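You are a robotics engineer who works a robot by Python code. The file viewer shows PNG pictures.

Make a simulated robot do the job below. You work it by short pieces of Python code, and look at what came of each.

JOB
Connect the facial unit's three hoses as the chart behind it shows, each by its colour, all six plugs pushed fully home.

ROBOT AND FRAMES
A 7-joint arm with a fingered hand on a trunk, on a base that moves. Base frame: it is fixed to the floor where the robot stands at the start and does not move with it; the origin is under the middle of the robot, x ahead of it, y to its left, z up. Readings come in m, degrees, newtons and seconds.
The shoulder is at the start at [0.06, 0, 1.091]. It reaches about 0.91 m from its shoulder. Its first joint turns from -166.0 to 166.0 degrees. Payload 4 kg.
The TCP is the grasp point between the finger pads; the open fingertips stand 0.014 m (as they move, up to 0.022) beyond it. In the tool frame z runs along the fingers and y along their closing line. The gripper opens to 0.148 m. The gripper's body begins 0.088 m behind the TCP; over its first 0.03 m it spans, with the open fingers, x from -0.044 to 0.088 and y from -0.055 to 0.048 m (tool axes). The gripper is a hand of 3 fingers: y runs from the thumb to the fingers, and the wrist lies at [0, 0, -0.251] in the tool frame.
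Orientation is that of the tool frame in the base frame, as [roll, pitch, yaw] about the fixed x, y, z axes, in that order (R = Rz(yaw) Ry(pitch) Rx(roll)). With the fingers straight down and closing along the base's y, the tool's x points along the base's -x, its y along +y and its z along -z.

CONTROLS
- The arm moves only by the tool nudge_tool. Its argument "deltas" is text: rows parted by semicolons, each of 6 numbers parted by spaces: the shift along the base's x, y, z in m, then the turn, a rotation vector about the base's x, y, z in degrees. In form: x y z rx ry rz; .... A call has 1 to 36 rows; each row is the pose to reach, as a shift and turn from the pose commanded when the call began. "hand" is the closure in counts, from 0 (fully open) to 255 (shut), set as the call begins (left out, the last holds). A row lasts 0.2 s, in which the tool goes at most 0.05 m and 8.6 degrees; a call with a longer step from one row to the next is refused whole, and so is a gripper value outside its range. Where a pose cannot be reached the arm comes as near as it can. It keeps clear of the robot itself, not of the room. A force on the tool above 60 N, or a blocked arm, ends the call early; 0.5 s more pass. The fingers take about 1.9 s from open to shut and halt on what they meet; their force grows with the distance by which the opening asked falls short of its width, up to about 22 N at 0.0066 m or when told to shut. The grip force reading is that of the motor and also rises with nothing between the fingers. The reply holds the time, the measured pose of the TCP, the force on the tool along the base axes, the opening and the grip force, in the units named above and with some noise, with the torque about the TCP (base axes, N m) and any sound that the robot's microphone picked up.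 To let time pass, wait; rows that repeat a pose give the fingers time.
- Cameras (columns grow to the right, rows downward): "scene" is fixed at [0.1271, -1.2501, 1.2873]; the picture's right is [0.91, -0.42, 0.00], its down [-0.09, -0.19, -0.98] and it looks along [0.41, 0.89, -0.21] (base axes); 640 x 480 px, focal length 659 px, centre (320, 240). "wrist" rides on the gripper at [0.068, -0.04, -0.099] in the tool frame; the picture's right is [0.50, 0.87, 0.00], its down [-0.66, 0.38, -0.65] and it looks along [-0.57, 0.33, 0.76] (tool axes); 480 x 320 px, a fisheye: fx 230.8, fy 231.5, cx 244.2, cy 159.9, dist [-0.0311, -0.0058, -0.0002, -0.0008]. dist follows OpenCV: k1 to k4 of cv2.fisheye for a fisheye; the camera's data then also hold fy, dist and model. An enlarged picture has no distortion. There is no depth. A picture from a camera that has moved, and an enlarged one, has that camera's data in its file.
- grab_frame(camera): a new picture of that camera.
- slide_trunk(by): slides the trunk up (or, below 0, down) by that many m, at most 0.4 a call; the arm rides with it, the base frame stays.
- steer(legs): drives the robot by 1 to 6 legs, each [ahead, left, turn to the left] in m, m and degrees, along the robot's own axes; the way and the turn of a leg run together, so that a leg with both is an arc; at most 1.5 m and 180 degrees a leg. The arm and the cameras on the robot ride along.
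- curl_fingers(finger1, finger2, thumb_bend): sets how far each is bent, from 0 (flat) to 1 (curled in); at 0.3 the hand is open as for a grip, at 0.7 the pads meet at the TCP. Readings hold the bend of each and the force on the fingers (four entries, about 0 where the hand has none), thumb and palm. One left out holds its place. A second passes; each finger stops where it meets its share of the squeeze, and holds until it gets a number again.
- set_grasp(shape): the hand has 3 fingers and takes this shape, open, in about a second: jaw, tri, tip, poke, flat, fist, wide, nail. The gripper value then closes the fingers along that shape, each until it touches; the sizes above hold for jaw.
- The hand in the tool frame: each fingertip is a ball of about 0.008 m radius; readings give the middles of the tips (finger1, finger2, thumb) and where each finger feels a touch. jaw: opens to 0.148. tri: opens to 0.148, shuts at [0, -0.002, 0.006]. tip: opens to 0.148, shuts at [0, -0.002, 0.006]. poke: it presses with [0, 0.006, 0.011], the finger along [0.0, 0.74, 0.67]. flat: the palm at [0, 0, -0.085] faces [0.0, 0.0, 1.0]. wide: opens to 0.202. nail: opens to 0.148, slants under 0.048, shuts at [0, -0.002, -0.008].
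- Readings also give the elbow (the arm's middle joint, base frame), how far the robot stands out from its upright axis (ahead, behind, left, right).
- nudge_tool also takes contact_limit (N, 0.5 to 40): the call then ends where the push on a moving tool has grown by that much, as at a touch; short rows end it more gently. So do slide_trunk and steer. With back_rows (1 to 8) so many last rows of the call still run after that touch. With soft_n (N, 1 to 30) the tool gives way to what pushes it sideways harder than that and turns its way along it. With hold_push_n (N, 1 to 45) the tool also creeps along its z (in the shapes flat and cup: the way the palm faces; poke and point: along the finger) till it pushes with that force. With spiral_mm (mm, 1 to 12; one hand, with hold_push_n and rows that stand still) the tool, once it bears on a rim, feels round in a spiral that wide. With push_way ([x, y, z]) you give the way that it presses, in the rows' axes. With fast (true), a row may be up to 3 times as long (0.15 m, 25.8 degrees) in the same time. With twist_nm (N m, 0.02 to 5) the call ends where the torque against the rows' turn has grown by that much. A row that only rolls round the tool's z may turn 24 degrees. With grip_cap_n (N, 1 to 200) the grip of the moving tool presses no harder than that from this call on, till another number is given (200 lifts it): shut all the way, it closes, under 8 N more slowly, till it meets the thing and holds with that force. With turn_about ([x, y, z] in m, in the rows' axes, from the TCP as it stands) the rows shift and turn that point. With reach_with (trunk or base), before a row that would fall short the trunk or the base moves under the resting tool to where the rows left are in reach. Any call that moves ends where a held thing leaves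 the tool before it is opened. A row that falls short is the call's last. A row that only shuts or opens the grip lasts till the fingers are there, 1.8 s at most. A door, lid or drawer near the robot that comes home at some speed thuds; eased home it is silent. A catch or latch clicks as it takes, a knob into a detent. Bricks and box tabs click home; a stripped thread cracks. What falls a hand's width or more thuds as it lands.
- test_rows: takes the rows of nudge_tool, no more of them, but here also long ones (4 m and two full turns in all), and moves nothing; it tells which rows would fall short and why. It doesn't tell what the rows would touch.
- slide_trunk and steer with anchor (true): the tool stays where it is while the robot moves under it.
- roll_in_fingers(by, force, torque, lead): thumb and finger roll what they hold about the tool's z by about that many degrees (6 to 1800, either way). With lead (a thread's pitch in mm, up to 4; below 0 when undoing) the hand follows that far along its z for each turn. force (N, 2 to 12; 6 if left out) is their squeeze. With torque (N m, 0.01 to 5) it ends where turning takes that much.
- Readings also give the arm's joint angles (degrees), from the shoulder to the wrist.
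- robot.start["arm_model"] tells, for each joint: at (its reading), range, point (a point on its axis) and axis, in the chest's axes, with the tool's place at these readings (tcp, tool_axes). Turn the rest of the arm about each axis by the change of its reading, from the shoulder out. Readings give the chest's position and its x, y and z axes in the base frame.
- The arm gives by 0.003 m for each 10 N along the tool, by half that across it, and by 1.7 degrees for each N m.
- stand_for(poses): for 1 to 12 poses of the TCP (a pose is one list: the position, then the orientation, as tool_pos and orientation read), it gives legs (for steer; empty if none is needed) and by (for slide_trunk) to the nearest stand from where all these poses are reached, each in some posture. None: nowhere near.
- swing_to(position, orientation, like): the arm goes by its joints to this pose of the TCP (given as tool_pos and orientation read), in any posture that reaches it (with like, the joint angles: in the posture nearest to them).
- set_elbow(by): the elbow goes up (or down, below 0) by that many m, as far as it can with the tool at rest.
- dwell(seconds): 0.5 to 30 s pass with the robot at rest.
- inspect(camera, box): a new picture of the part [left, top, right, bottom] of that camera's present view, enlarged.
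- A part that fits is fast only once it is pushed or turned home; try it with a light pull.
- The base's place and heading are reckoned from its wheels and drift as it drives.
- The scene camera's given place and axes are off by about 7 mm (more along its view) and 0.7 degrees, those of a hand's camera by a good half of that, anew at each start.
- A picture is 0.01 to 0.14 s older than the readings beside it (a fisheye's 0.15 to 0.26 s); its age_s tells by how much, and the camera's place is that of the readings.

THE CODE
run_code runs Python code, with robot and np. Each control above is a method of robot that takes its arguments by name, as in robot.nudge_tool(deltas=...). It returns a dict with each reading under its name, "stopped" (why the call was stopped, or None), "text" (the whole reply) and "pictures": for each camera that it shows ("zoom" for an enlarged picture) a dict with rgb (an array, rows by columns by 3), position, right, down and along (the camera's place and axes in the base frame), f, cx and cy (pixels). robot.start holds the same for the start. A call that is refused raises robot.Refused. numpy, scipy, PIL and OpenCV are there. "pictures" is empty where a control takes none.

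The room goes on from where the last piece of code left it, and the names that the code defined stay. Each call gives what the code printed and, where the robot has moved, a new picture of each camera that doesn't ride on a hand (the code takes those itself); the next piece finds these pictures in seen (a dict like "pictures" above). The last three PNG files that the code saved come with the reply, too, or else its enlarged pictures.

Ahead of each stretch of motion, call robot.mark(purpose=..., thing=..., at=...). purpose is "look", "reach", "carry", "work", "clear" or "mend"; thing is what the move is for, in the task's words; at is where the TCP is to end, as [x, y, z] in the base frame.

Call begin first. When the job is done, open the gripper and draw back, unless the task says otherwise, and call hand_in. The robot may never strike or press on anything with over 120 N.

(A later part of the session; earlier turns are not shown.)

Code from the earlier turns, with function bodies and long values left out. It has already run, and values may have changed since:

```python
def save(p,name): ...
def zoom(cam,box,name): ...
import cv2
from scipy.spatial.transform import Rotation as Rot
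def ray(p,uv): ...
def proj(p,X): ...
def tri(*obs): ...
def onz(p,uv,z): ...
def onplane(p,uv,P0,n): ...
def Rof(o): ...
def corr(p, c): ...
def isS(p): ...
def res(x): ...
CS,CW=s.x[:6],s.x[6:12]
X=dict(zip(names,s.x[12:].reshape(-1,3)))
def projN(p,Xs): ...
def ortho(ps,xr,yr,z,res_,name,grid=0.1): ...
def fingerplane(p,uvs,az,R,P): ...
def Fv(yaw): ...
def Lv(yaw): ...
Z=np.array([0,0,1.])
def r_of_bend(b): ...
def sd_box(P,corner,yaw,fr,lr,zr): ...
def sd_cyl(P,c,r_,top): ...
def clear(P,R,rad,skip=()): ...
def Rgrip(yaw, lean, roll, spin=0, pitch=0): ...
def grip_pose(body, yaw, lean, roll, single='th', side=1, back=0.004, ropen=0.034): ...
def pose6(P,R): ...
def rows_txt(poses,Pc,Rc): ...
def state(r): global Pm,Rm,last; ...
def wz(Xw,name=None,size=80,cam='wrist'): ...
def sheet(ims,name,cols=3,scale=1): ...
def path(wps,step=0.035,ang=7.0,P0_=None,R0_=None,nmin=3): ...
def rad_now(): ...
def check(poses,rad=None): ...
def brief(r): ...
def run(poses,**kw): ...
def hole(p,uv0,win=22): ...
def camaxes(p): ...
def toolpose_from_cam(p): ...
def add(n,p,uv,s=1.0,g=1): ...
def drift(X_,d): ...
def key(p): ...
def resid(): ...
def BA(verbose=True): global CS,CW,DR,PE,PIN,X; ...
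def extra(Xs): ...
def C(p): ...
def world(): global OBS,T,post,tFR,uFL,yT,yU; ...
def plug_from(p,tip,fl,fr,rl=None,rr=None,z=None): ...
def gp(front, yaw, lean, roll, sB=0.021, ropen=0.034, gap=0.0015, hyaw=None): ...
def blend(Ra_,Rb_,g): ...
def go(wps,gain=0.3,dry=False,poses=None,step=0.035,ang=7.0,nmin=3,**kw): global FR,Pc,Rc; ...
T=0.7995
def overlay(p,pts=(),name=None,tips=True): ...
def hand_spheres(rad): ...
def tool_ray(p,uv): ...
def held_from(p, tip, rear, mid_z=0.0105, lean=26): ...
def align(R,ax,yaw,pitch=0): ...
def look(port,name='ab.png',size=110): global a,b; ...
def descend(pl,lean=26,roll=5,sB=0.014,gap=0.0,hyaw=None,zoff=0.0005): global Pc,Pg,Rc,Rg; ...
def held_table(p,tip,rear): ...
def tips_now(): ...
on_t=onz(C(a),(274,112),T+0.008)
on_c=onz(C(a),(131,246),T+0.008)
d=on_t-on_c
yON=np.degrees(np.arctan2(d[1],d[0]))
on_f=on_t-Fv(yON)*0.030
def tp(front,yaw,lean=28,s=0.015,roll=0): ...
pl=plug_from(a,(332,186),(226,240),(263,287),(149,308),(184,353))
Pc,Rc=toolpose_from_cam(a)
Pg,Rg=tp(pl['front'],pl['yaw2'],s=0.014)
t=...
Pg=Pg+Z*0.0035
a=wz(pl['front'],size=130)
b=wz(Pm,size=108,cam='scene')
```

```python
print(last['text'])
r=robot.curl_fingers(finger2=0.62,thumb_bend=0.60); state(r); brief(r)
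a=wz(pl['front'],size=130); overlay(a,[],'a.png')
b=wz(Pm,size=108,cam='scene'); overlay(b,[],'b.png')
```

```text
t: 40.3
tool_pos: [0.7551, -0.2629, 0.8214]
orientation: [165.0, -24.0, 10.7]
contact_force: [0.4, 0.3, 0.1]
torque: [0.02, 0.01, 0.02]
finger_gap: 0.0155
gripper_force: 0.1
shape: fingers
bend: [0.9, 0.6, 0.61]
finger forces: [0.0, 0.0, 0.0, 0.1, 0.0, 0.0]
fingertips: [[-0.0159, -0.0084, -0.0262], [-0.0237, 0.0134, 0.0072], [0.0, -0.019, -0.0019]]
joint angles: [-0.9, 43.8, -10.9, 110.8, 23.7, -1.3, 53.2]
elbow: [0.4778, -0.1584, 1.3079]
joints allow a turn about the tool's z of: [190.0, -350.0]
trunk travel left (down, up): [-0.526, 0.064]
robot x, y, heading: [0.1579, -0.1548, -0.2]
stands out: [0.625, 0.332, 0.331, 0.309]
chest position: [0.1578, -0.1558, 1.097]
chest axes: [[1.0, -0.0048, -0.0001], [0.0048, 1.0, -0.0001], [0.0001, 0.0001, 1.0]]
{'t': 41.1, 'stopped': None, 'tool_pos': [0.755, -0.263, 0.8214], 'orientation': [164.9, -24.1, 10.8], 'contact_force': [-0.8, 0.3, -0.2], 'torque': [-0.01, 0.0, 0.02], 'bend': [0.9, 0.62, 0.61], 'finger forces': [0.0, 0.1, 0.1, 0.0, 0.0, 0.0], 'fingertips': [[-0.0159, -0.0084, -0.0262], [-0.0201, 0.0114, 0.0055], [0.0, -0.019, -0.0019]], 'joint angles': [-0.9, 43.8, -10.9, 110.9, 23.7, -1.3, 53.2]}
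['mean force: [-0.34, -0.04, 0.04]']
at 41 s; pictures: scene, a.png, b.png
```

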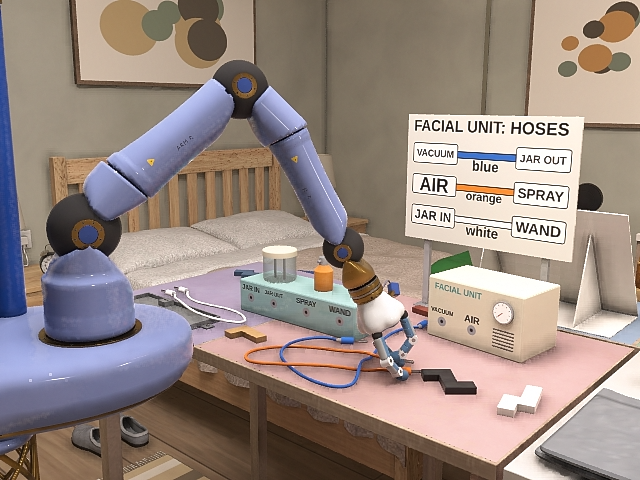

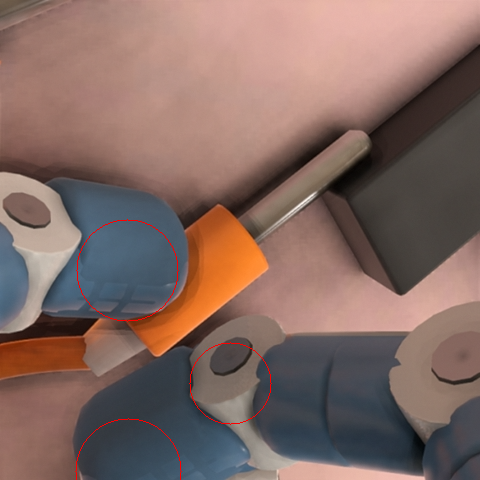

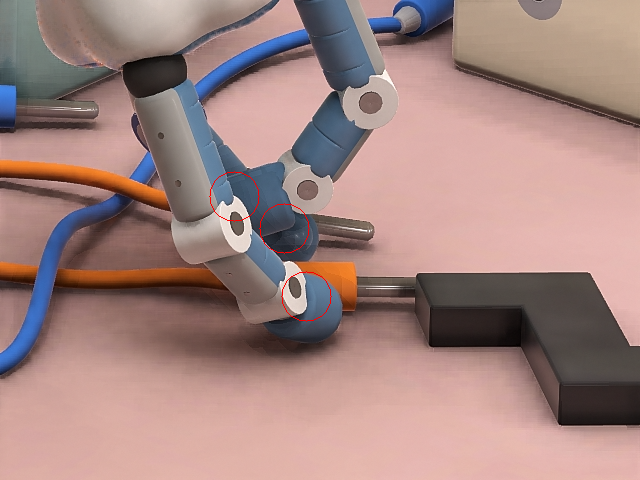

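```python
r=robot.curl_fingers(thumb_bend=0.56); state(r); brief(r)
a=wz(pl['front']-Fv(-22)*0.015,size=150); overlay(a,[],'a.png')
```

```text
{'t': 42.0, 'stopped': None, 'tool_pos': [0.7551, -0.263, 0.8214], 'orientation': [164.9, -24.1, 10.8], 'contact_force': [-0.6, 0.7, 0.8], 'torque': [-0.01, 0.02, 0.03], 'bend': [0.9, 0.62, 0.57], 'finger forces': [0.0, 0.1, 0.0, 0.1, 0.1, 0.0], 'fingertips': [[-0.0159, -0.0084, -0.0262], [-0.0201, 0.0114, 0.0055], [-0.0003, -0.0254, -0.0014]], 'joint angles': [-0.9, 43.8, -10.9, 110.9, 23.7, -1.3, 53.2]}
['mean force: [0.06, -0.25, -0.18]']
at 42 s; pictures: scene, a.png
```

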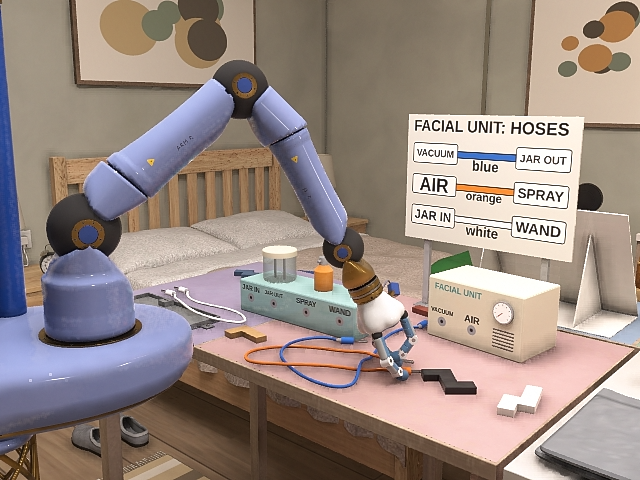

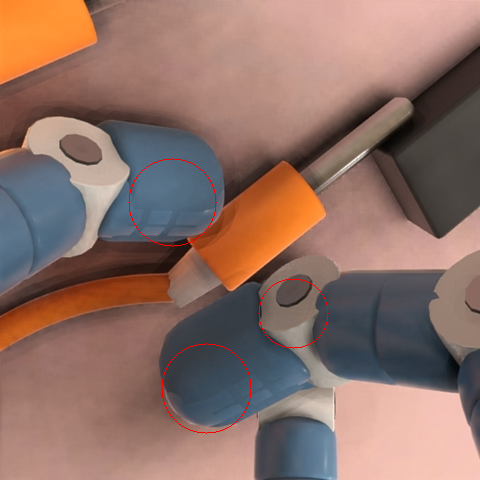

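```python
SPIN=90
def tp(front,yaw,lean=28,s=0.015,roll=0):
    R=Rgrip(yaw,lean,roll,90); c=np.array([0,0.0085,0.0075])
    P=np.array(front)-Fv(yaw)*s; P[2]=T+0.008
    return P-R@c,R
Pg,Rg=tp(pl['front'],pl['yaw2'],s=0.014)
wp=[(Pc+Z*0.03,blend(Rc,Rg,0.06)),(Pg+Z*0.04,blend(Rc,Rg,0.6)),(Pg+Z*0.03,Rg)]
print(go(wp,dry=True,ang=7.5))
robot.mark(purpose='mend',thing='orange hose plug',at=list(Pg))
r=go(wp,ang=7.5,step=0.02,hand=193)
r=robot.curl_fingers(thumb_bend=0.88); state(r); brief(r)
a=wz(pl['front']-Fv(-22)*0.01,size=150); overlay(a,[],'a.png')
b=wz(Pm,size=108,cam='scene'); overlay(b,[],'b.png')
```

```text
rows/clear (19, 1, ('teal', (0.1199, 'th_1')))
every row is in reach
fingertips at the last pose, as now bent (base frame): [[0.756, -0.247, 0.876], [0.755, -0.242, 0.838], [0.774, -0.272, 0.861]]
rows/clear (19, 0, ('teal', (0.118, 'cam')))
{'t': 46.3, 'stopped': None, 'tool_pos': [0.7547, -0.2635, 0.8482], 'orientation': [-152.3, -0.1, -112.5], 'contact_force': [0.3, 0.2, 0.6], 'torque': [-0.01, 0.0, 0.01], 'bend': [0.61, 0.6, 0.6], 'finger forces': [0.0, 0.0, 0.0, 0.0, 0.0, 0.0], 'fingertips': [[0.0219, 0.0125, 0.0066], [-0.0218, 0.0124, 0.0067], [-0.0001, -0.0262, 0.0062]], 'joint angles': [-14.8, 43.3, -28.6, 111.1, 77.4, 10.2, 124.9]}
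["joints allow a turn about the tool's z of: [50.0, -360.0]"]
act-target [-0.001   0.0004  0.0005] [0.027  0.2866 0.2638]
{'t': 47.5, 'stopped': None, 'tool_pos': [0.7547, -0.2635, 0.8483], 'orientation': [-152.3, -0.2, -112.4], 'contact_force': [-0.9, 0.2, 0.0], 'torque': [-0.01, -0.01, 0.01], 'bend': [0.61, 0.6, 0.94], 'finger forces': [0.0, 0.0, 0.0, 0.0, 0.0, 0.0], 'fingertips': [[0.0219, 0.0125, 0.0066], [-0.0218, 0.0124, 0.0067], [0.0001, 0.0192, -0.0171]], 'joint angles': [-14.8, 43.3, -28.6, 111.1, 77.4, 10.2, 124.9]}
['mean force: [0.14, -0.01, -0.11]']
at 47 s; pictures: scene, a.png, b.png
```

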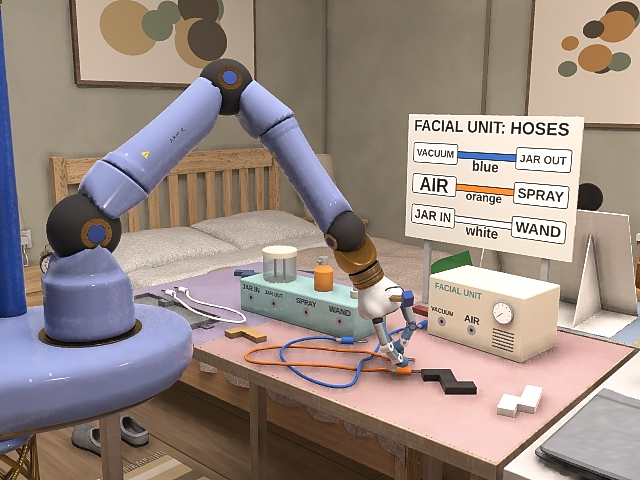

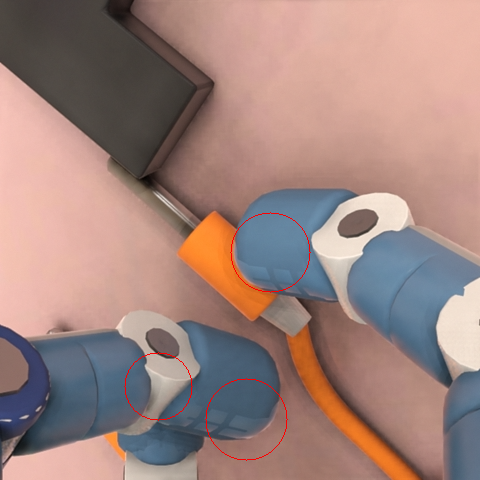

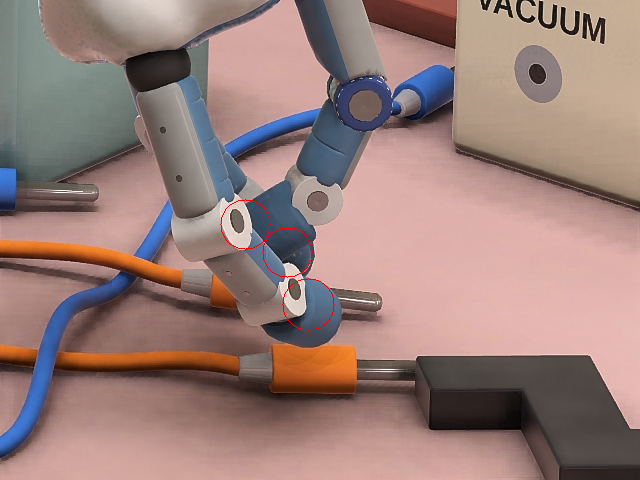

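```python
p2=plug_from(a,(111,161),(178,252),(215,211)); print(p2)
front=(p2['front']+pl['front'])/2
Pg,Rg=tp(front,pl['yaw2'],s=0.014); Pg=Pg+Z*0.001
robot.mark(purpose='reach',thing='orange hose plug',at=list(Pg))
r=go(None,poses=[(Pg+Z*h,Rg) for h in (0.02,0.010,0.003,0.0)],gain=0.2)
a=wz(pl['front']-Fv(-22)*0.005,size=150); overlay(a,[],'a.png')
b=wz(Pm,size=108,cam='scene'); overlay(b,[],'b.png')
```

```text
{'front': array([ 0.7643, -0.2684,  0.8075]), 'tip': array([ 0.7908, -0.2796,  0.8075]), 'yaw': np.float64(-22.772296156141056), 'w': np.float64(0.015491128104622564), 'pin': np.float64(0.028761402871482385)}
rows/clear (4, 0, ('teal', (0.1216, 'f2_1')))
{'t': 48.8, 'stopped': None, 'tool_pos': [0.7532, -0.2618, 0.8212], 'orientation': [-151.9, 0.2, -112.3], 'contact_force': [0.5, -0.5, 2.2], 'torque': [0.04, 0.03, -0.01], 'bend': [0.61, 0.61, 0.9], 'finger forces': [1.5, 1.2, 0.1, 0.0, 0.1, 0.0], 'fingertips': [[0.0221, 0.0116, 0.0064], [-0.0214, 0.0119, 0.0061], [-0.0001, 0.0207, -0.0229]], 'joint angles': [-9.7, 45.7, -22.1, 111.1, 105.5, 6.9, 95.8]}
['touch: [[0.0196, 0.0164, 0.015], [-0.0189, 0.0163, 0.0155], -]', "joints allow a turn about the tool's z of: [140.0, -310.0]"]
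act-target [-0.0018  0.0011  0.0018] [ 0.1812 -0.2216  0.3645]
at 49 s; pictures: scene, a.png, b.png
```

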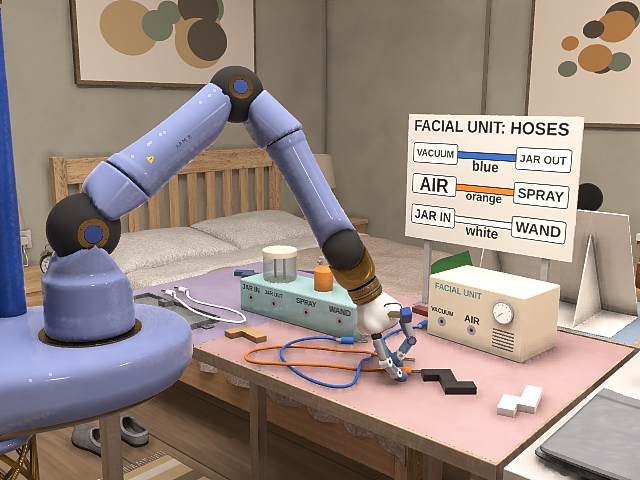

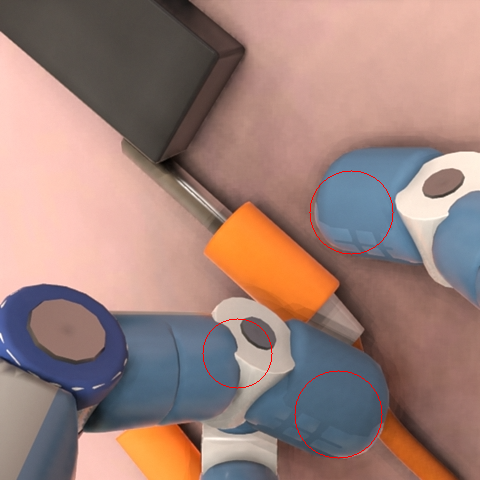

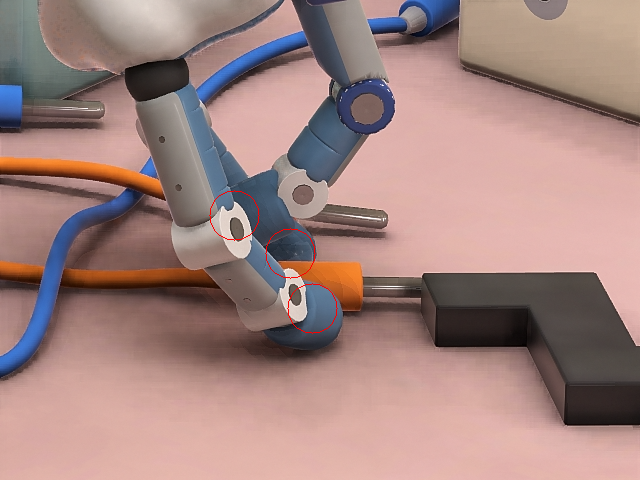

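```python
r=robot.curl_fingers(finger1=0.70,finger2=0.70); state(r); brief(r); print(r['gripper_force'])
a=wz(pl['front']-Fv(-22)*0.005,size=150); overlay(a,[],'a.png')
b=wz(Pm,size=108,cam='scene'); overlay(b,[],'b.png')
```

```text
{'t': 50.1, 'stopped': None, 'tool_pos': [0.7533, -0.2619, 0.8209], 'orientation': [-151.9, 0.2, -112.3], 'contact_force': [-1.4, 0.6, 1.3], 'torque': [0.02, 0.03, -0.03], 'bend': [0.65, 0.65, 0.89], 'finger forces': [2.2, 2.0, 0.0, 0.0, 0.0, 0.0], 'fingertips': [[0.0137, 0.0072, 0.008], [-0.0143, 0.008, 0.0077], [-0.0002, 0.0194, -0.0195]], 'joint angles': [-9.8, 45.7, -22.2, 111.1, 105.4, 6.9, 95.9]}
['mean force: [-0.46, 0.28, 1.38]', 'touch: [[0.0084, 0.0079, 0.0109], [-0.0094, 0.0086, 0.011], -]']
2.5
at 50 s; pictures: scene, a.png, b.png
```

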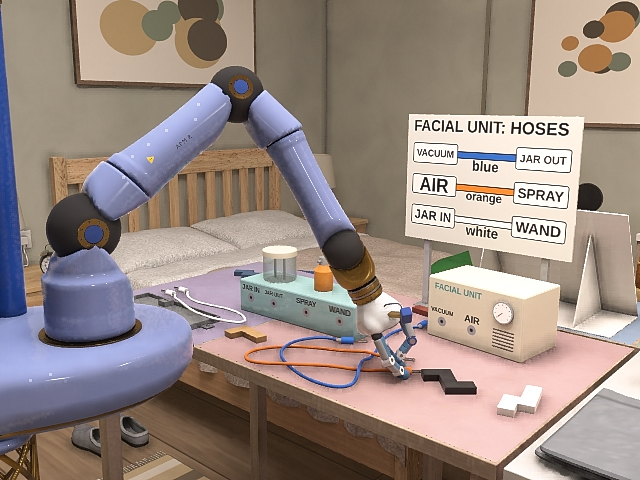

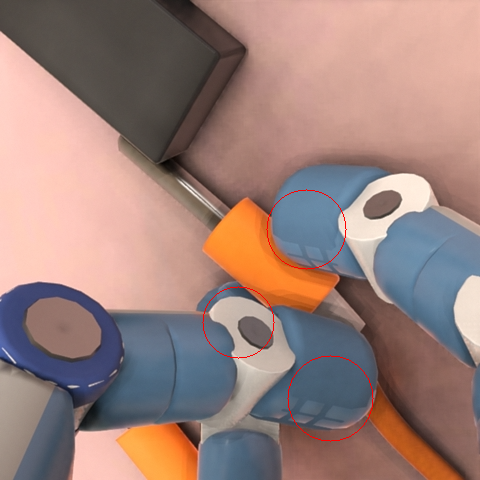

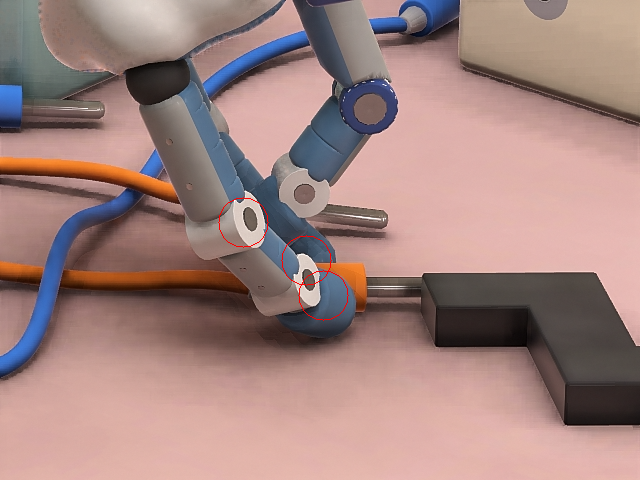

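```python
r=robot.curl_fingers(finger1=0.74,finger2=0.74); state(r); brief(r); print(r['gripper_force'])
```

```text
{'t': 51.1, 'stopped': None, 'tool_pos': [0.7527, -0.2632, 0.82], 'orientation': [-151.9, 0.2, -112.3], 'contact_force': [-0.1, 0.4, -0.5], 'torque': [0.02, 0.0, -0.01], 'bend': [0.67, 0.66, 0.92], 'finger forces': [7.4, 7.3, 0.0, 0.1, 0.0, 0.0], 'fingertips': [[0.0121, 0.003, 0.0064], [-0.0143, 0.0043, 0.0075], [0.0, 0.0189, -0.0196]], 'joint angles': [-9.8, 45.8, -22.2, 111.0, 105.5, 7.0, 95.9]}
['mean force: [-0.43, 0.09, 0.39]', 'touch: [[0.0063, 0.0045, 0.0082], [-0.0089, 0.0053, 0.008], -]']
8.0
at 51 s; pictures: scene
```

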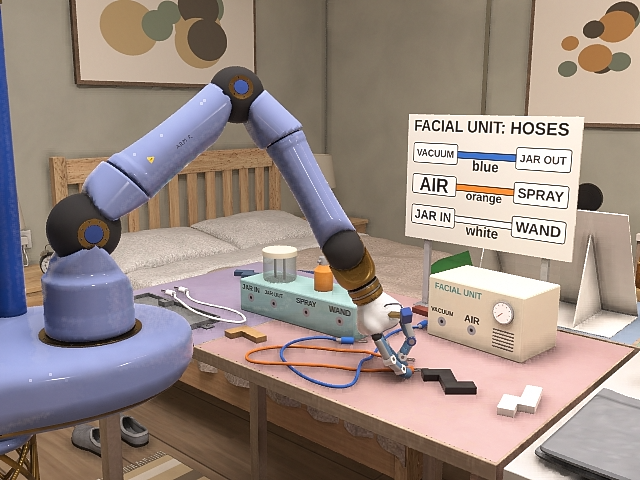

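```python
a0=wz(pl['front']-Fv(-22)*0.005,size=150); b0=wz(Pm,size=108,cam='scene')
robot.mark(purpose='carry',thing='orange hose plug',at=[0.893,-0.222,0.85])
r=go([(Pc+Z*0.022,Rc)],step=0.01)
a=wz(Pm,size=150); b=wz(Pm,size=108,cam='scene')
sheet([a0,a],'a.png',2); sheet([b0,b],'b.png',2)
```

```text
rows/clear (5, 0, ('teal', (0.1257, 'palm')))
{'t': 52.5, 'stopped': None, 'tool_pos': [0.7528, -0.2631, 0.8419], 'orientation': [-152.2, 0.0, -112.5], 'contact_force': [-1.0, -0.5, 0.6], 'torque': [-0.01, 0.0, 0.0], 'bend': [0.67, 0.66, 0.88], 'finger forces': [7.4, 7.4, 0.1, 0.1, 0.0, 0.0], 'fingertips': [[0.0121, 0.003, 0.0064], [-0.0142, 0.0049, 0.0067], [0.0, 0.0189, -0.0196]], 'joint angles': [8.5, 40.4, 0.5, 111.3, 99.9, -6.9, 92.3]}
['touch: [[0.0053, 0.0039, 0.0081], [-0.0078, 0.0043, 0.0074], -]', "joints allow a turn about the tool's z of: [140.0, -270.0]"]
act-target [-0.0012  0.0013  0.0003] [0.011  0.2465 0.1509]
at 52 s; pictures: scene, a.png, b.png
```

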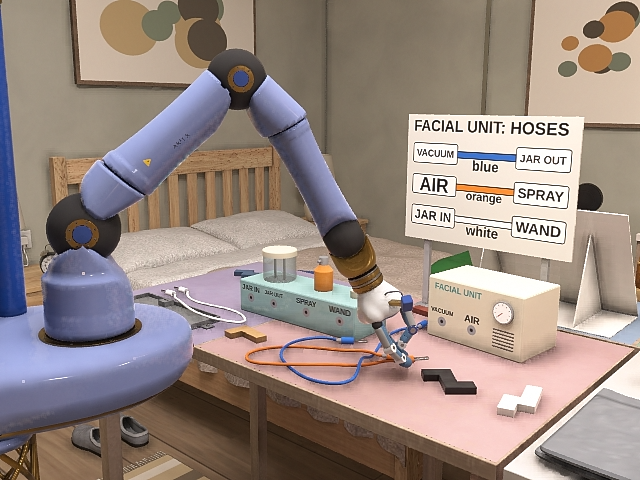

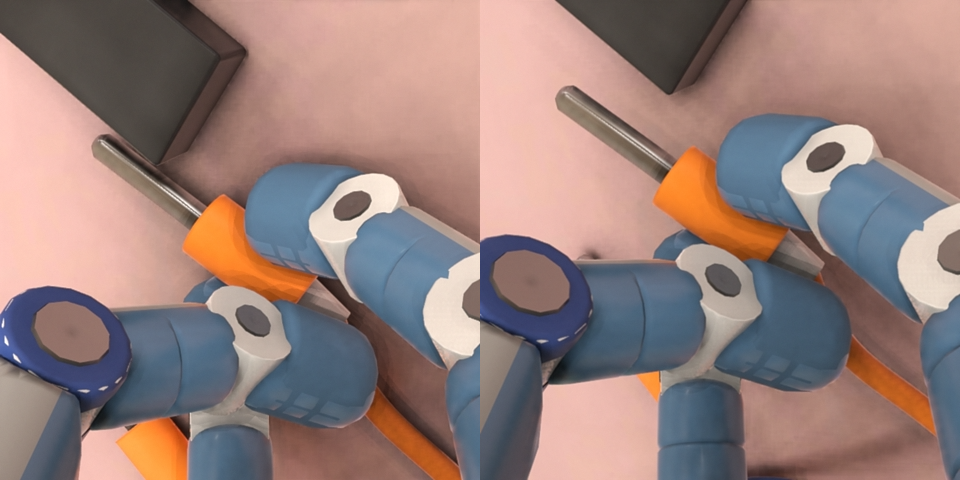

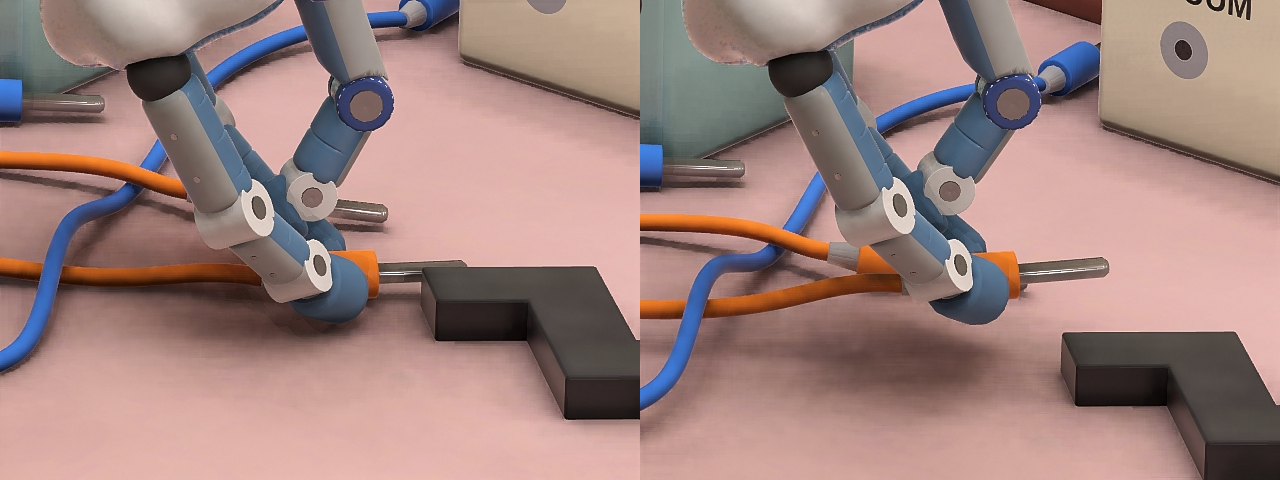

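```python
def held_stereo(pa,ta,fa,pb,tb,fb):
    q=corr(pa,CW); P,R=toolpose_from_cam(pa); t,e1=tri((q,ta),(C(pb),tb)); f,e2=tri((q,fa),(C(pb),fb)); d=t-f; L=np.linalg.norm(d); d=d/L
    print('tip',t,e1,'other',f,e2,'len %.4f yaw %.1f pitch %.1f'%(L,np.degrees(np.arctan2(d[1],d[0])),np.degrees(np.arcsin(d[2]))))
    return R.T@(t-P),R.T@d
HELD=held_stereo(a,(79,92),(196,174),b,(469,267),(377,275)); print(HELD)
Ri=align(Rc,HELD[1],yU); Pi=X['AIR']-Fv(yU)*0.014-Ri@HELD[0]; print(Pi)
wp=[(Pc+Z*0.012+Fv(15)*0.04,blend(Rc,Ri,0.35)),(Pi-Fv(yU)*0.02+Z*0.002,Ri),(Pi,Ri)]
r=go(wp,step=0.02,ang=5)
look('AIR')
```

```text
tip [ 0.7988 -0.277   0.8301] [0.0003, 0.0003] other [ 0.7701 -0.2675  0.8286] [0.0009, 0.0009] len 0.0302 yaw -18.2 pitch 2.9
(array([-0.0035, -0.0355,  0.0317]), array([-0.0741, -0.9046,  0.4198]))
[ 0.895  -0.2213  0.853 ]
rows/clear (11, 10, ('unit', (0.0148, 'pin')))
{'t': 55.1, 'stopped': None, 'tool_pos': [0.8942, -0.221, 0.8529], 'orientation': [-155.1, -0.3, -75.5], 'contact_force': [-0.8, -0.4, 0.5], 'torque': [-0.03, -0.03, 0.02], 'bend': [0.67, 0.66, 0.89], 'finger forces': [7.5, 7.5, 0.0, 0.0, 0.0, 0.0], 'fingertips': [[0.0121, 0.003, 0.0064], [-0.0132, 0.0051, 0.007], [0.0, 0.0189, -0.0196]], 'joint angles': [34.5, 68.2, 50.3, 70.5, 124.3, -39.5, 6.2]}
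['touch: [[0.0063, 0.0044, 0.0078], [-0.009, 0.0051, 0.0077], -]', "joints allow a turn about the tool's z of: [180.0, -180.0]"]
act-target [-0.0002 -0.0002 -0.    ] [-0.036   0.0075 -0.0568]
at 55 s; pictures: scene, a.png, b.png
```

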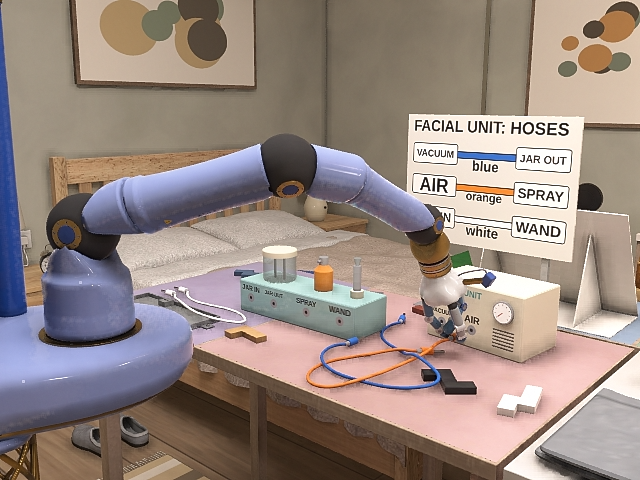

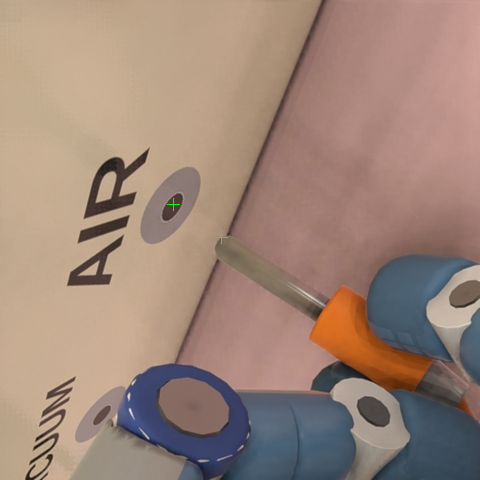

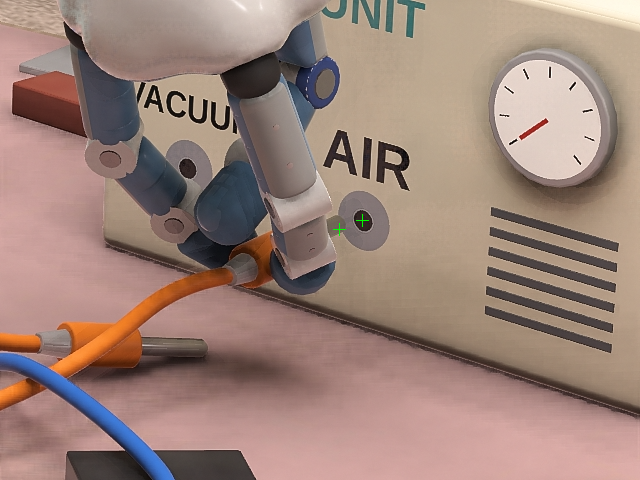

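```python
def crop(p,c,half=60,k=4,marks=()):
    im=p['rgb']; x0=int(np.clip(c[0]-half,0,im.shape[1]-2*half)); y0=int(np.clip(c[1]-half,0,im.shape[0]-2*half))
    o=cv2.resize(im[y0:y0+2*half,x0:x0+2*half],None,fx=k,fy=k,interpolation=cv2.INTER_CUBIC)
    for x in range((x0+9)//10*10,x0+2*half,10):
        cv2.line(o,(int((x-x0+.5)*k),0),(int((x-x0+.5)*k),6),(255,255,0),1)
        if x%20==0: cv2.putText(o,str(x),(int((x-x0)*k)-10,18),0,0.35,(255,255,0),1)
    for y in range((y0+9)//10*10,y0+2*half,10):
        cv2.line(o,(0,int((y-y0+.5)*k)),(6,int((y-y0+.5)*k)),(255,255,0),1)
        if y%20==0: cv2.putText(o,str(y),(8,int((y-y0)*k)+6),0,0.35,(255,255,0),1)
    for m in marks: cv2.drawMarker(o,(int((m[0]-x0+.5)*k),int((m[1]-y0+.5)*k)),(0,255,0),0,8,1)
    return o
sheet([crop(a,(215,235)),crop(b,(340,230))],'c.png',2)
zg=zoom('scene',[280,290,500,410],'zg.png')
```

```text
at 55 s; pictures: c.png, zg.png
```

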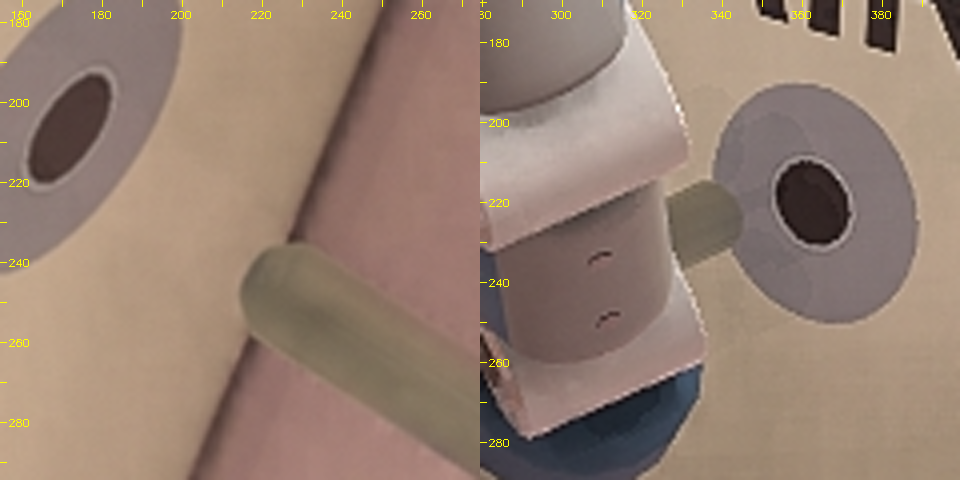

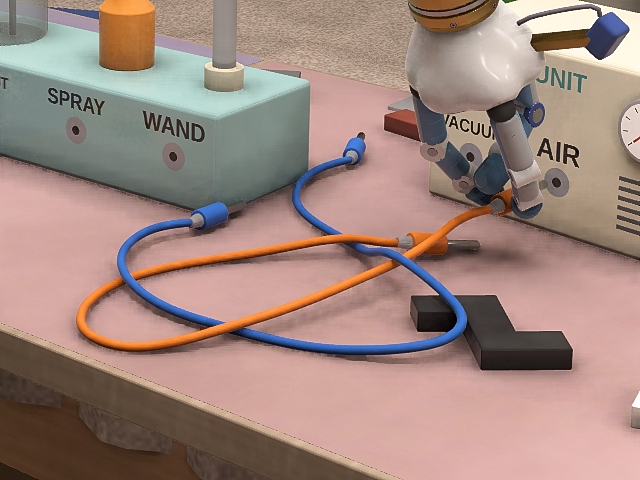

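```python
def offs(tipa,tipb,ha,hb,yaw,ra=None,rb=None):
    q=corr(a,CW); qb=C(b)
    ha=hole(a,ha,18)[0]; hb=hole(b,hb,18)[0]
    t,e1=tri((q,tipa),(qb,tipb)); h,e2=tri((q,ha),(qb,hb)); d=h-t
    print('hole',h,e2,'tipc',t,e1,'fwd %.4f left %.4f up %.4f'%(d@Fv(yaw),d@Lv(yaw),d[2]))
    ax=None
    if ra is not None:
        f,e=tri((q,ra),(qb,rb)); ax=t-f; L=np.linalg.norm(ax); ax/=L; print('axis len %.4f yaw %.1f pitch %.1f'%(L,np.degrees(np.arctan2(ax[1],ax[0])),np.degrees(np.arcsin(ax[2]))),e)
    return d,t,h,ax
d,t,h,ax=offs((228,249),(336,225),(172,206),(363,220),yU,(464,397),(235,270))
f=onz(corr(a,CW),(331,314),t[2]); e=t-f; print(np.degrees(np.arctan2(e[1],e[0])),np.linalg.norm(e))
```

```text
hole [ 0.9516 -0.2011  0.8391] [0.0003, 0.0003] tipc [ 0.9348 -0.2081  0.842 ] [0.0004, 0.0004] fwd 0.0181 left 0.0012 up -0.0030
axis len 0.0633 yaw 22.0 pitch -0.2 [0.0004, 0.0004]
20.902307110619567 0.028515322405687524
at 55 s; pictures: none, as the robot has not moved
```

```python
def tipmove(dv,dyaw=0,dpitch=0,yaw=None):
    yaw=yU if yaw is None else yaw
    tipw=Pc+Rc@HELD[0]; Rd=Rot.from_euler('z',dyaw,degrees=True).as_matrix()@Rot.from_rotvec(-Lv(yaw)*dpitch,degrees=True).as_matrix(); R=Rd@Rc
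    return tipw+Fv(yaw)*dv[0]+Lv(yaw)*dv[1]+Z*dv[2]-R@HELD[0],R
Pt,Rt=tipmove((0.011,0.001,-0.0027),dyaw=-2.3)
robot.mark(purpose='work',thing='orange hose plug into AIR',at=list(Pt+Fv(yU)*0.034))
r=go(None,poses=[(Pc+(Pt-Pc)*0.55,blend(Rc,Rt,0.6)),(Pt,Rt)],gain=0.2)
look('AIR')
ua=proj(corr(a,CW),X['AIR']); ub=proj(C(b),X['AIR'])
sheet([crop(a,ua+[20,15]),crop(b,ub+[-10,5])],'c.png',2)
```

```text
rows/clear (2, 1, ('unit', (0.0039, 'pin')))
{'t': 55.9, 'stopped': None, 'tool_pos': [0.9047, -0.2146, 0.8497], 'orientation': [-155.2, -0.2, -77.4], 'contact_force': [-0.2, 0.5, 0.5], 'torque': [-0.01, -0.01, 0.02], 'bend': [0.67, 0.66, 0.89], 'finger forces': [7.4, 7.5, 0.1, 0.0, 0.1, 0.1], 'fingertips': [[0.0121, 0.003, 0.0064], [-0.0132, 0.0051, 0.007], [0.0, 0.0189, -0.0196]], 'joint angles': [32.1, 69.2, 49.3, 67.3, 124.3, -40.2, 8.3]}
['touch: [[0.0057, 0.0035, 0.0076], [-0.0086, 0.0046, 0.008], -]', "joints allow a turn about the tool's z of: [180.0, -180.0]"]
act-target [ 0.0012 -0.0002 -0.0001] [0.0047 0.0388 0.2706]
at 56 s; pictures: scene, a.png, b.png, c.png
```

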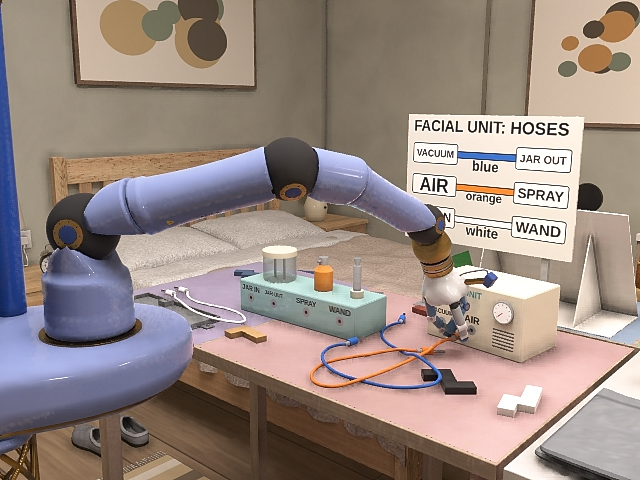

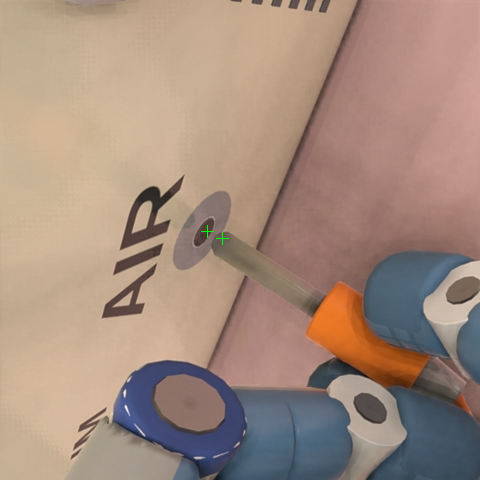

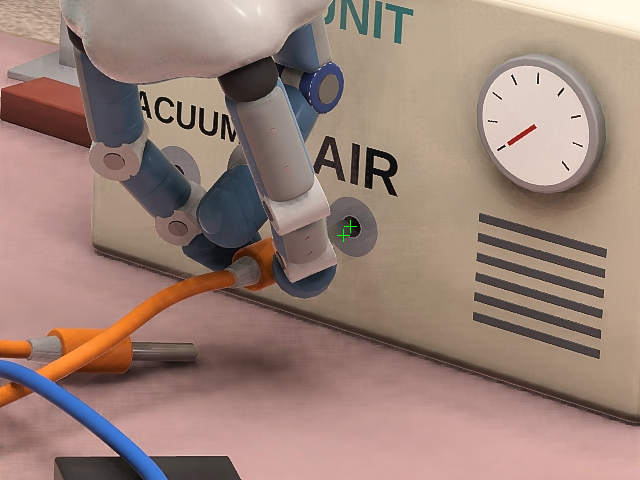

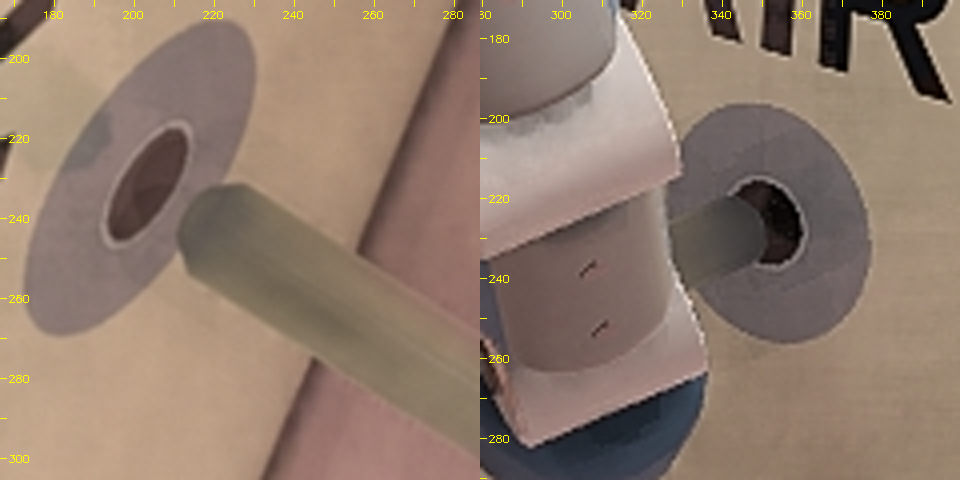

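```python
d,t,h,ax=offs((224,245),(341,229),(203,231),(355,225),yU)
P0i=Pc.copy()
r=go(None,poses=[(Pc+Fv(yU)*s,Rc) for s in np.arange(0.004,0.0401,0.004)],contact_limit=8)
print('went',(Pc-P0i)@Fv(yU))
look('AIR')
```

```text
hole [ 0.9522 -0.2014  0.8394] [0.0004, 0.0004] tipc [ 0.9465 -0.2029  0.8393] [0.0001, 0.0001] fwd 0.0059 left -0.0004 up 0.0001
rows/clear (10, 9, ('unit', (-0.0363, 'pin')))
{'t': 57.8, 'stopped': "stopped in row 7: the force on the tool changed by as much as was asked; the commanded pose now lies on the row's line, as far along as the tool got", 'tool_pos': [0.9216, -0.2084, 0.8553], 'orientation': [-155.5, -0.3, -77.6], 'contact_force': [-0.2, -0.2, -0.2], 'torque': [-0.01, 0.02, -0.01], 'bend': [0.68, 0.67, 0.89], 'finger forces': [5.4, 5.4, 0.1, 0.0, 0.0, 0.0], 'fingertips': [[0.0097, 0.0048, 0.0068], [-0.0113, 0.0063, 0.0076], [0.0, 0.0189, -0.0196]], 'joint angles': [29.3, 71.5, 50.4, 60.7, 125.2, -43.8, 5.9]}
['touch: [[0.0058, 0.0063, 0.0126], [-0.0073, 0.0066, 0.0128], -]', "joints allow a turn about the tool's z of: [180.0, -180.0]", "stopped in row 7: the force on the tool changed by as much as was asked; the commanded pose now lies on the row's line, as far along as the tool got"]
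act-target [-0.0208 -0.0074  0.0052] [-0.0989  0.3472  0.0659]
went 0.01791399282329807
at 58 s; pictures: scene, a.png, b.png
```

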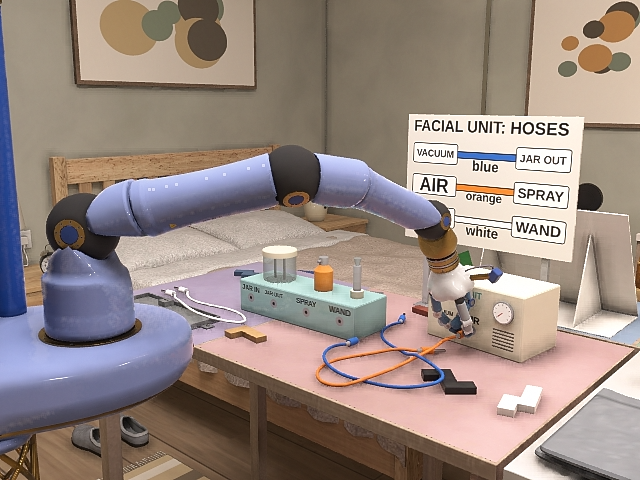

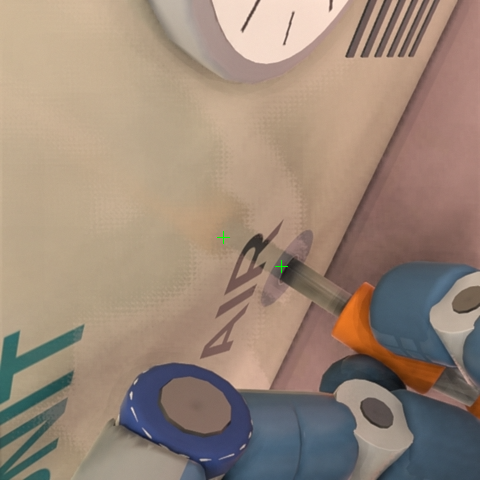

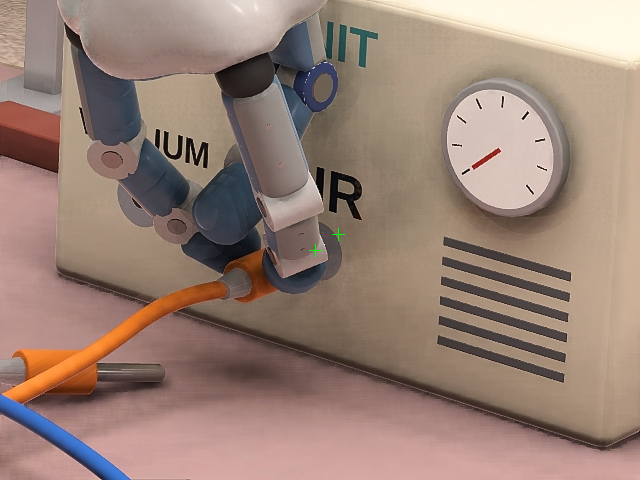

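```python
q=corr(a,CW); hw=onz(q,(285,267),X['AIR'][2]); fw=onz(q,(348,303),X['AIR'][2]); print('pin out',(hw-fw)@Fv(yU),hw,fw)
PIN_T=np.array([-0.0008,0.005,0.0075])
def behind(port,yaw,dist,R,dz=0.0,dl=0.0): return X[port]-Fv(yaw)*dist+Z*dz+Lv(yaw)*dl-R@PIN_T
Pt=behind('AIR',yU,(hw-fw)@Fv(yU)+0.026+0.007,Rc); print(Pt,(Pt-Pc)@np.array([Fv(yU),Lv(yU),Z]).T)
robot.mark(purpose='work',thing='orange hose plug into AIR',at=list(Pt))
r=robot.curl_fingers(finger1=0.625,finger2=0.625); state(r); brief(r)
r=go([(Pt,Rc)],step=0.015)
look('AIR')
```

```text
pin out 0.017326964549928825 [ 0.9507 -0.2026  0.8392] [ 0.9347 -0.2091  0.8392]
[ 0.9054 -0.2186  0.8481] [-0.0184 -0.0032 -0.0074]
{'t': 59.1, 'stopped': None, 'tool_pos': [0.9215, -0.2086, 0.8553], 'orientation': [-155.4, -0.2, -77.5], 'contact_force': [0.0, 0.3, -0.2], 'torque': [-0.01, 0.03, 0.01], 'bend': [0.62, 0.62, 0.88], 'finger forces': [0.0, 0.0, 0.0, 0.0, 0.0, 0.1], 'fingertips': [[0.0187, 0.0109, 0.0059], [-0.0193, 0.0108, 0.0057], [-0.0001, 0.0196, -0.0213]], 'joint angles': [29.3, 71.5, 50.4, 60.7, 125.2, -43.7, 5.9]}
['mean force: [0.07, 0.19, -0.2]']
rows/clear (4, 0, ('unit', (-0.0112, 'pin')))
{'t': 60.4, 'stopped': None, 'tool_pos': [0.9043, -0.2183, 0.8482], 'orientation': [-155.4, -0.2, -77.5], 'contact_force': [-0.6, 1.3, 0.1], 'torque': [0.02, 0.05, -0.02], 'bend': [0.62, 0.62, 0.9], 'finger forces': [0.0, 0.0, 0.0, 0.0, 0.1, 0.1], 'fingertips': [[0.0187, 0.0109, 0.0059], [-0.0193, 0.0108, 0.0057], [-0.0003, 0.0193, -0.0176]], 'joint angles': [32.2, 69.7, 49.6, 66.8, 124.2, -40.6, 7.8]}
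["joints allow a turn about the tool's z of: [180.0, -180.0]"]
act-target [-0.0002 -0.0003  0.0006] [ 0.0354 -0.0152  0.0651]
at 60 s; pictures: scene, a.png, b.png
```

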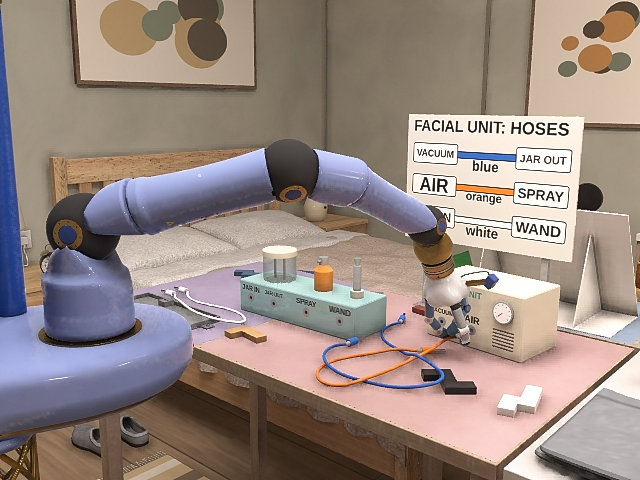

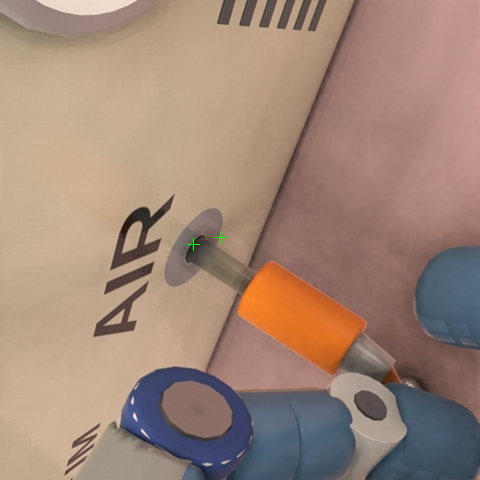

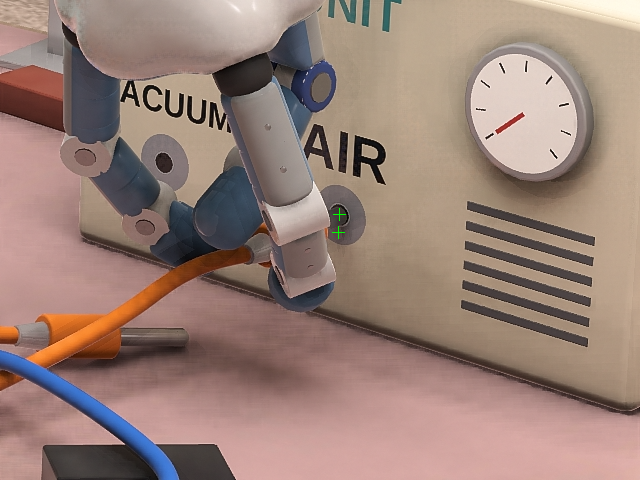

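```python
q=corr(a,CW); P2,R2=toolpose_from_cam(a)
cw_,e=tri((q,(391,372)),(C(b),(252,251))); print(cw_,e,R2.T@(cw_-P2))
for uv in [(198,250),(256,284),(352,345),(391,372)]:
    w=onz(q,uv,X['AIR'][2]); print(w,(w-X['AIR'])@np.array([Fv(yU),Lv(yU),Z]).T,R2.T@(w-P2))
```

```text
[ 0.9005 -0.2205  0.8398] [0.0007, 0.0007] [-0.0002  0.0092  0.0061]
[ 0.9498 -0.2018  0.8392] [-0.0015  0.0006  0.    ] [-0.0078 -0.0381  0.0283]
[ 0.9349 -0.2077  0.8392] [-0.0176 -0.0002  0.    ] [-0.0053 -0.0236  0.0217]
[ 0.9101 -0.2164  0.8392] [-0.0438 -0.0004  0.    ] [-0.0022  0.0001  0.011 ]
[ 0.8999 -0.2194  0.8392] [-0.0545  0.0001  0.    ] [-0.0014  0.0097  0.0065]
at 60 s; pictures: none, as the robot has not moved
```

```python
r=robot.curl_fingers(finger1=0.76,finger2=0.76); state(r); brief(r)
P0i=Pc.copy()
robot.mark(purpose='work',thing='orange hose plug into AIR',at=list(Pc+Fv(yU)*0.019))
r=go(None,poses=[(Pc,Rc)]*5,hold_push_n=10,push_way=list(Fv(yU)))
Pc=(Pm+toolpose_from_cam(FR)[0])/2
print('went',(Pc-P0i)@np.array([Fv(yU),Lv(yU),Z]).T)
look('AIR')
```

```text
{'t': 61.7, 'stopped': None, 'tool_pos': [0.9049, -0.2179, 0.8481], 'orientation': [-155.5, -0.1, -77.6], 'contact_force': [-3.3, -0.4, 0.2], 'torque': [-0.02, 0.04, 0.01], 'bend': [0.7, 0.69, 0.91], 'finger forces': [4.7, 3.1, 0.0, 0.0, 0.0, 0.0], 'fingertips': [[0.0088, 0.0035, 0.0027], [-0.0103, 0.0038, 0.0041], [-0.0004, 0.0187, -0.0215]], 'joint angles': [32.3, 69.7, 49.5, 66.9, 124.2, -40.7, 7.9]}
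['mean force: [-2.06, 0.19, 0.09]', 'touch: [[0.0029, 0.0045, 0.0038], [-0.0052, 0.0029, 0.0049], -]']
rows/clear (5, 0, ('unit', (0.0043, 'pin')))
{'t': 62.9, 'stopped': None, 'tool_pos': [0.9061, -0.217, 0.8472], 'orientation': [-155.6, -0.1, -77.6], 'contact_force': [-6.8, -1.1, 0.3], 'torque': [0.0, 0.05, -0.03], 'bend': [0.7, 0.69, 0.91], 'finger forces': [5.8, 3.5, 0.0, 0.1, 0.0, 0.0], 'fingertips': [[0.0093, 0.004, 0.0027], [-0.0105, 0.005, 0.0039], [0.0001, 0.0198, -0.0244]], 'joint angles': [31.9, 70.0, 49.6, 66.1, 124.3, -41.2, 7.7]}
['mean force: [-6.17, -0.98, 0.06]', 'touch: [[0.0022, 0.0044, 0.004], [-0.0044, 0.0039, 0.0049], -]', "joints allow a turn about the tool's z of: [180.0, -180.0]"]
act-target [ 0.0008  0.0008 -0.0003] [ 0.0534  0.2159 -0.0611]
went [ 0.001   0.0005 -0.0003]
at 63 s; pictures: scene, a.png, b.png
```

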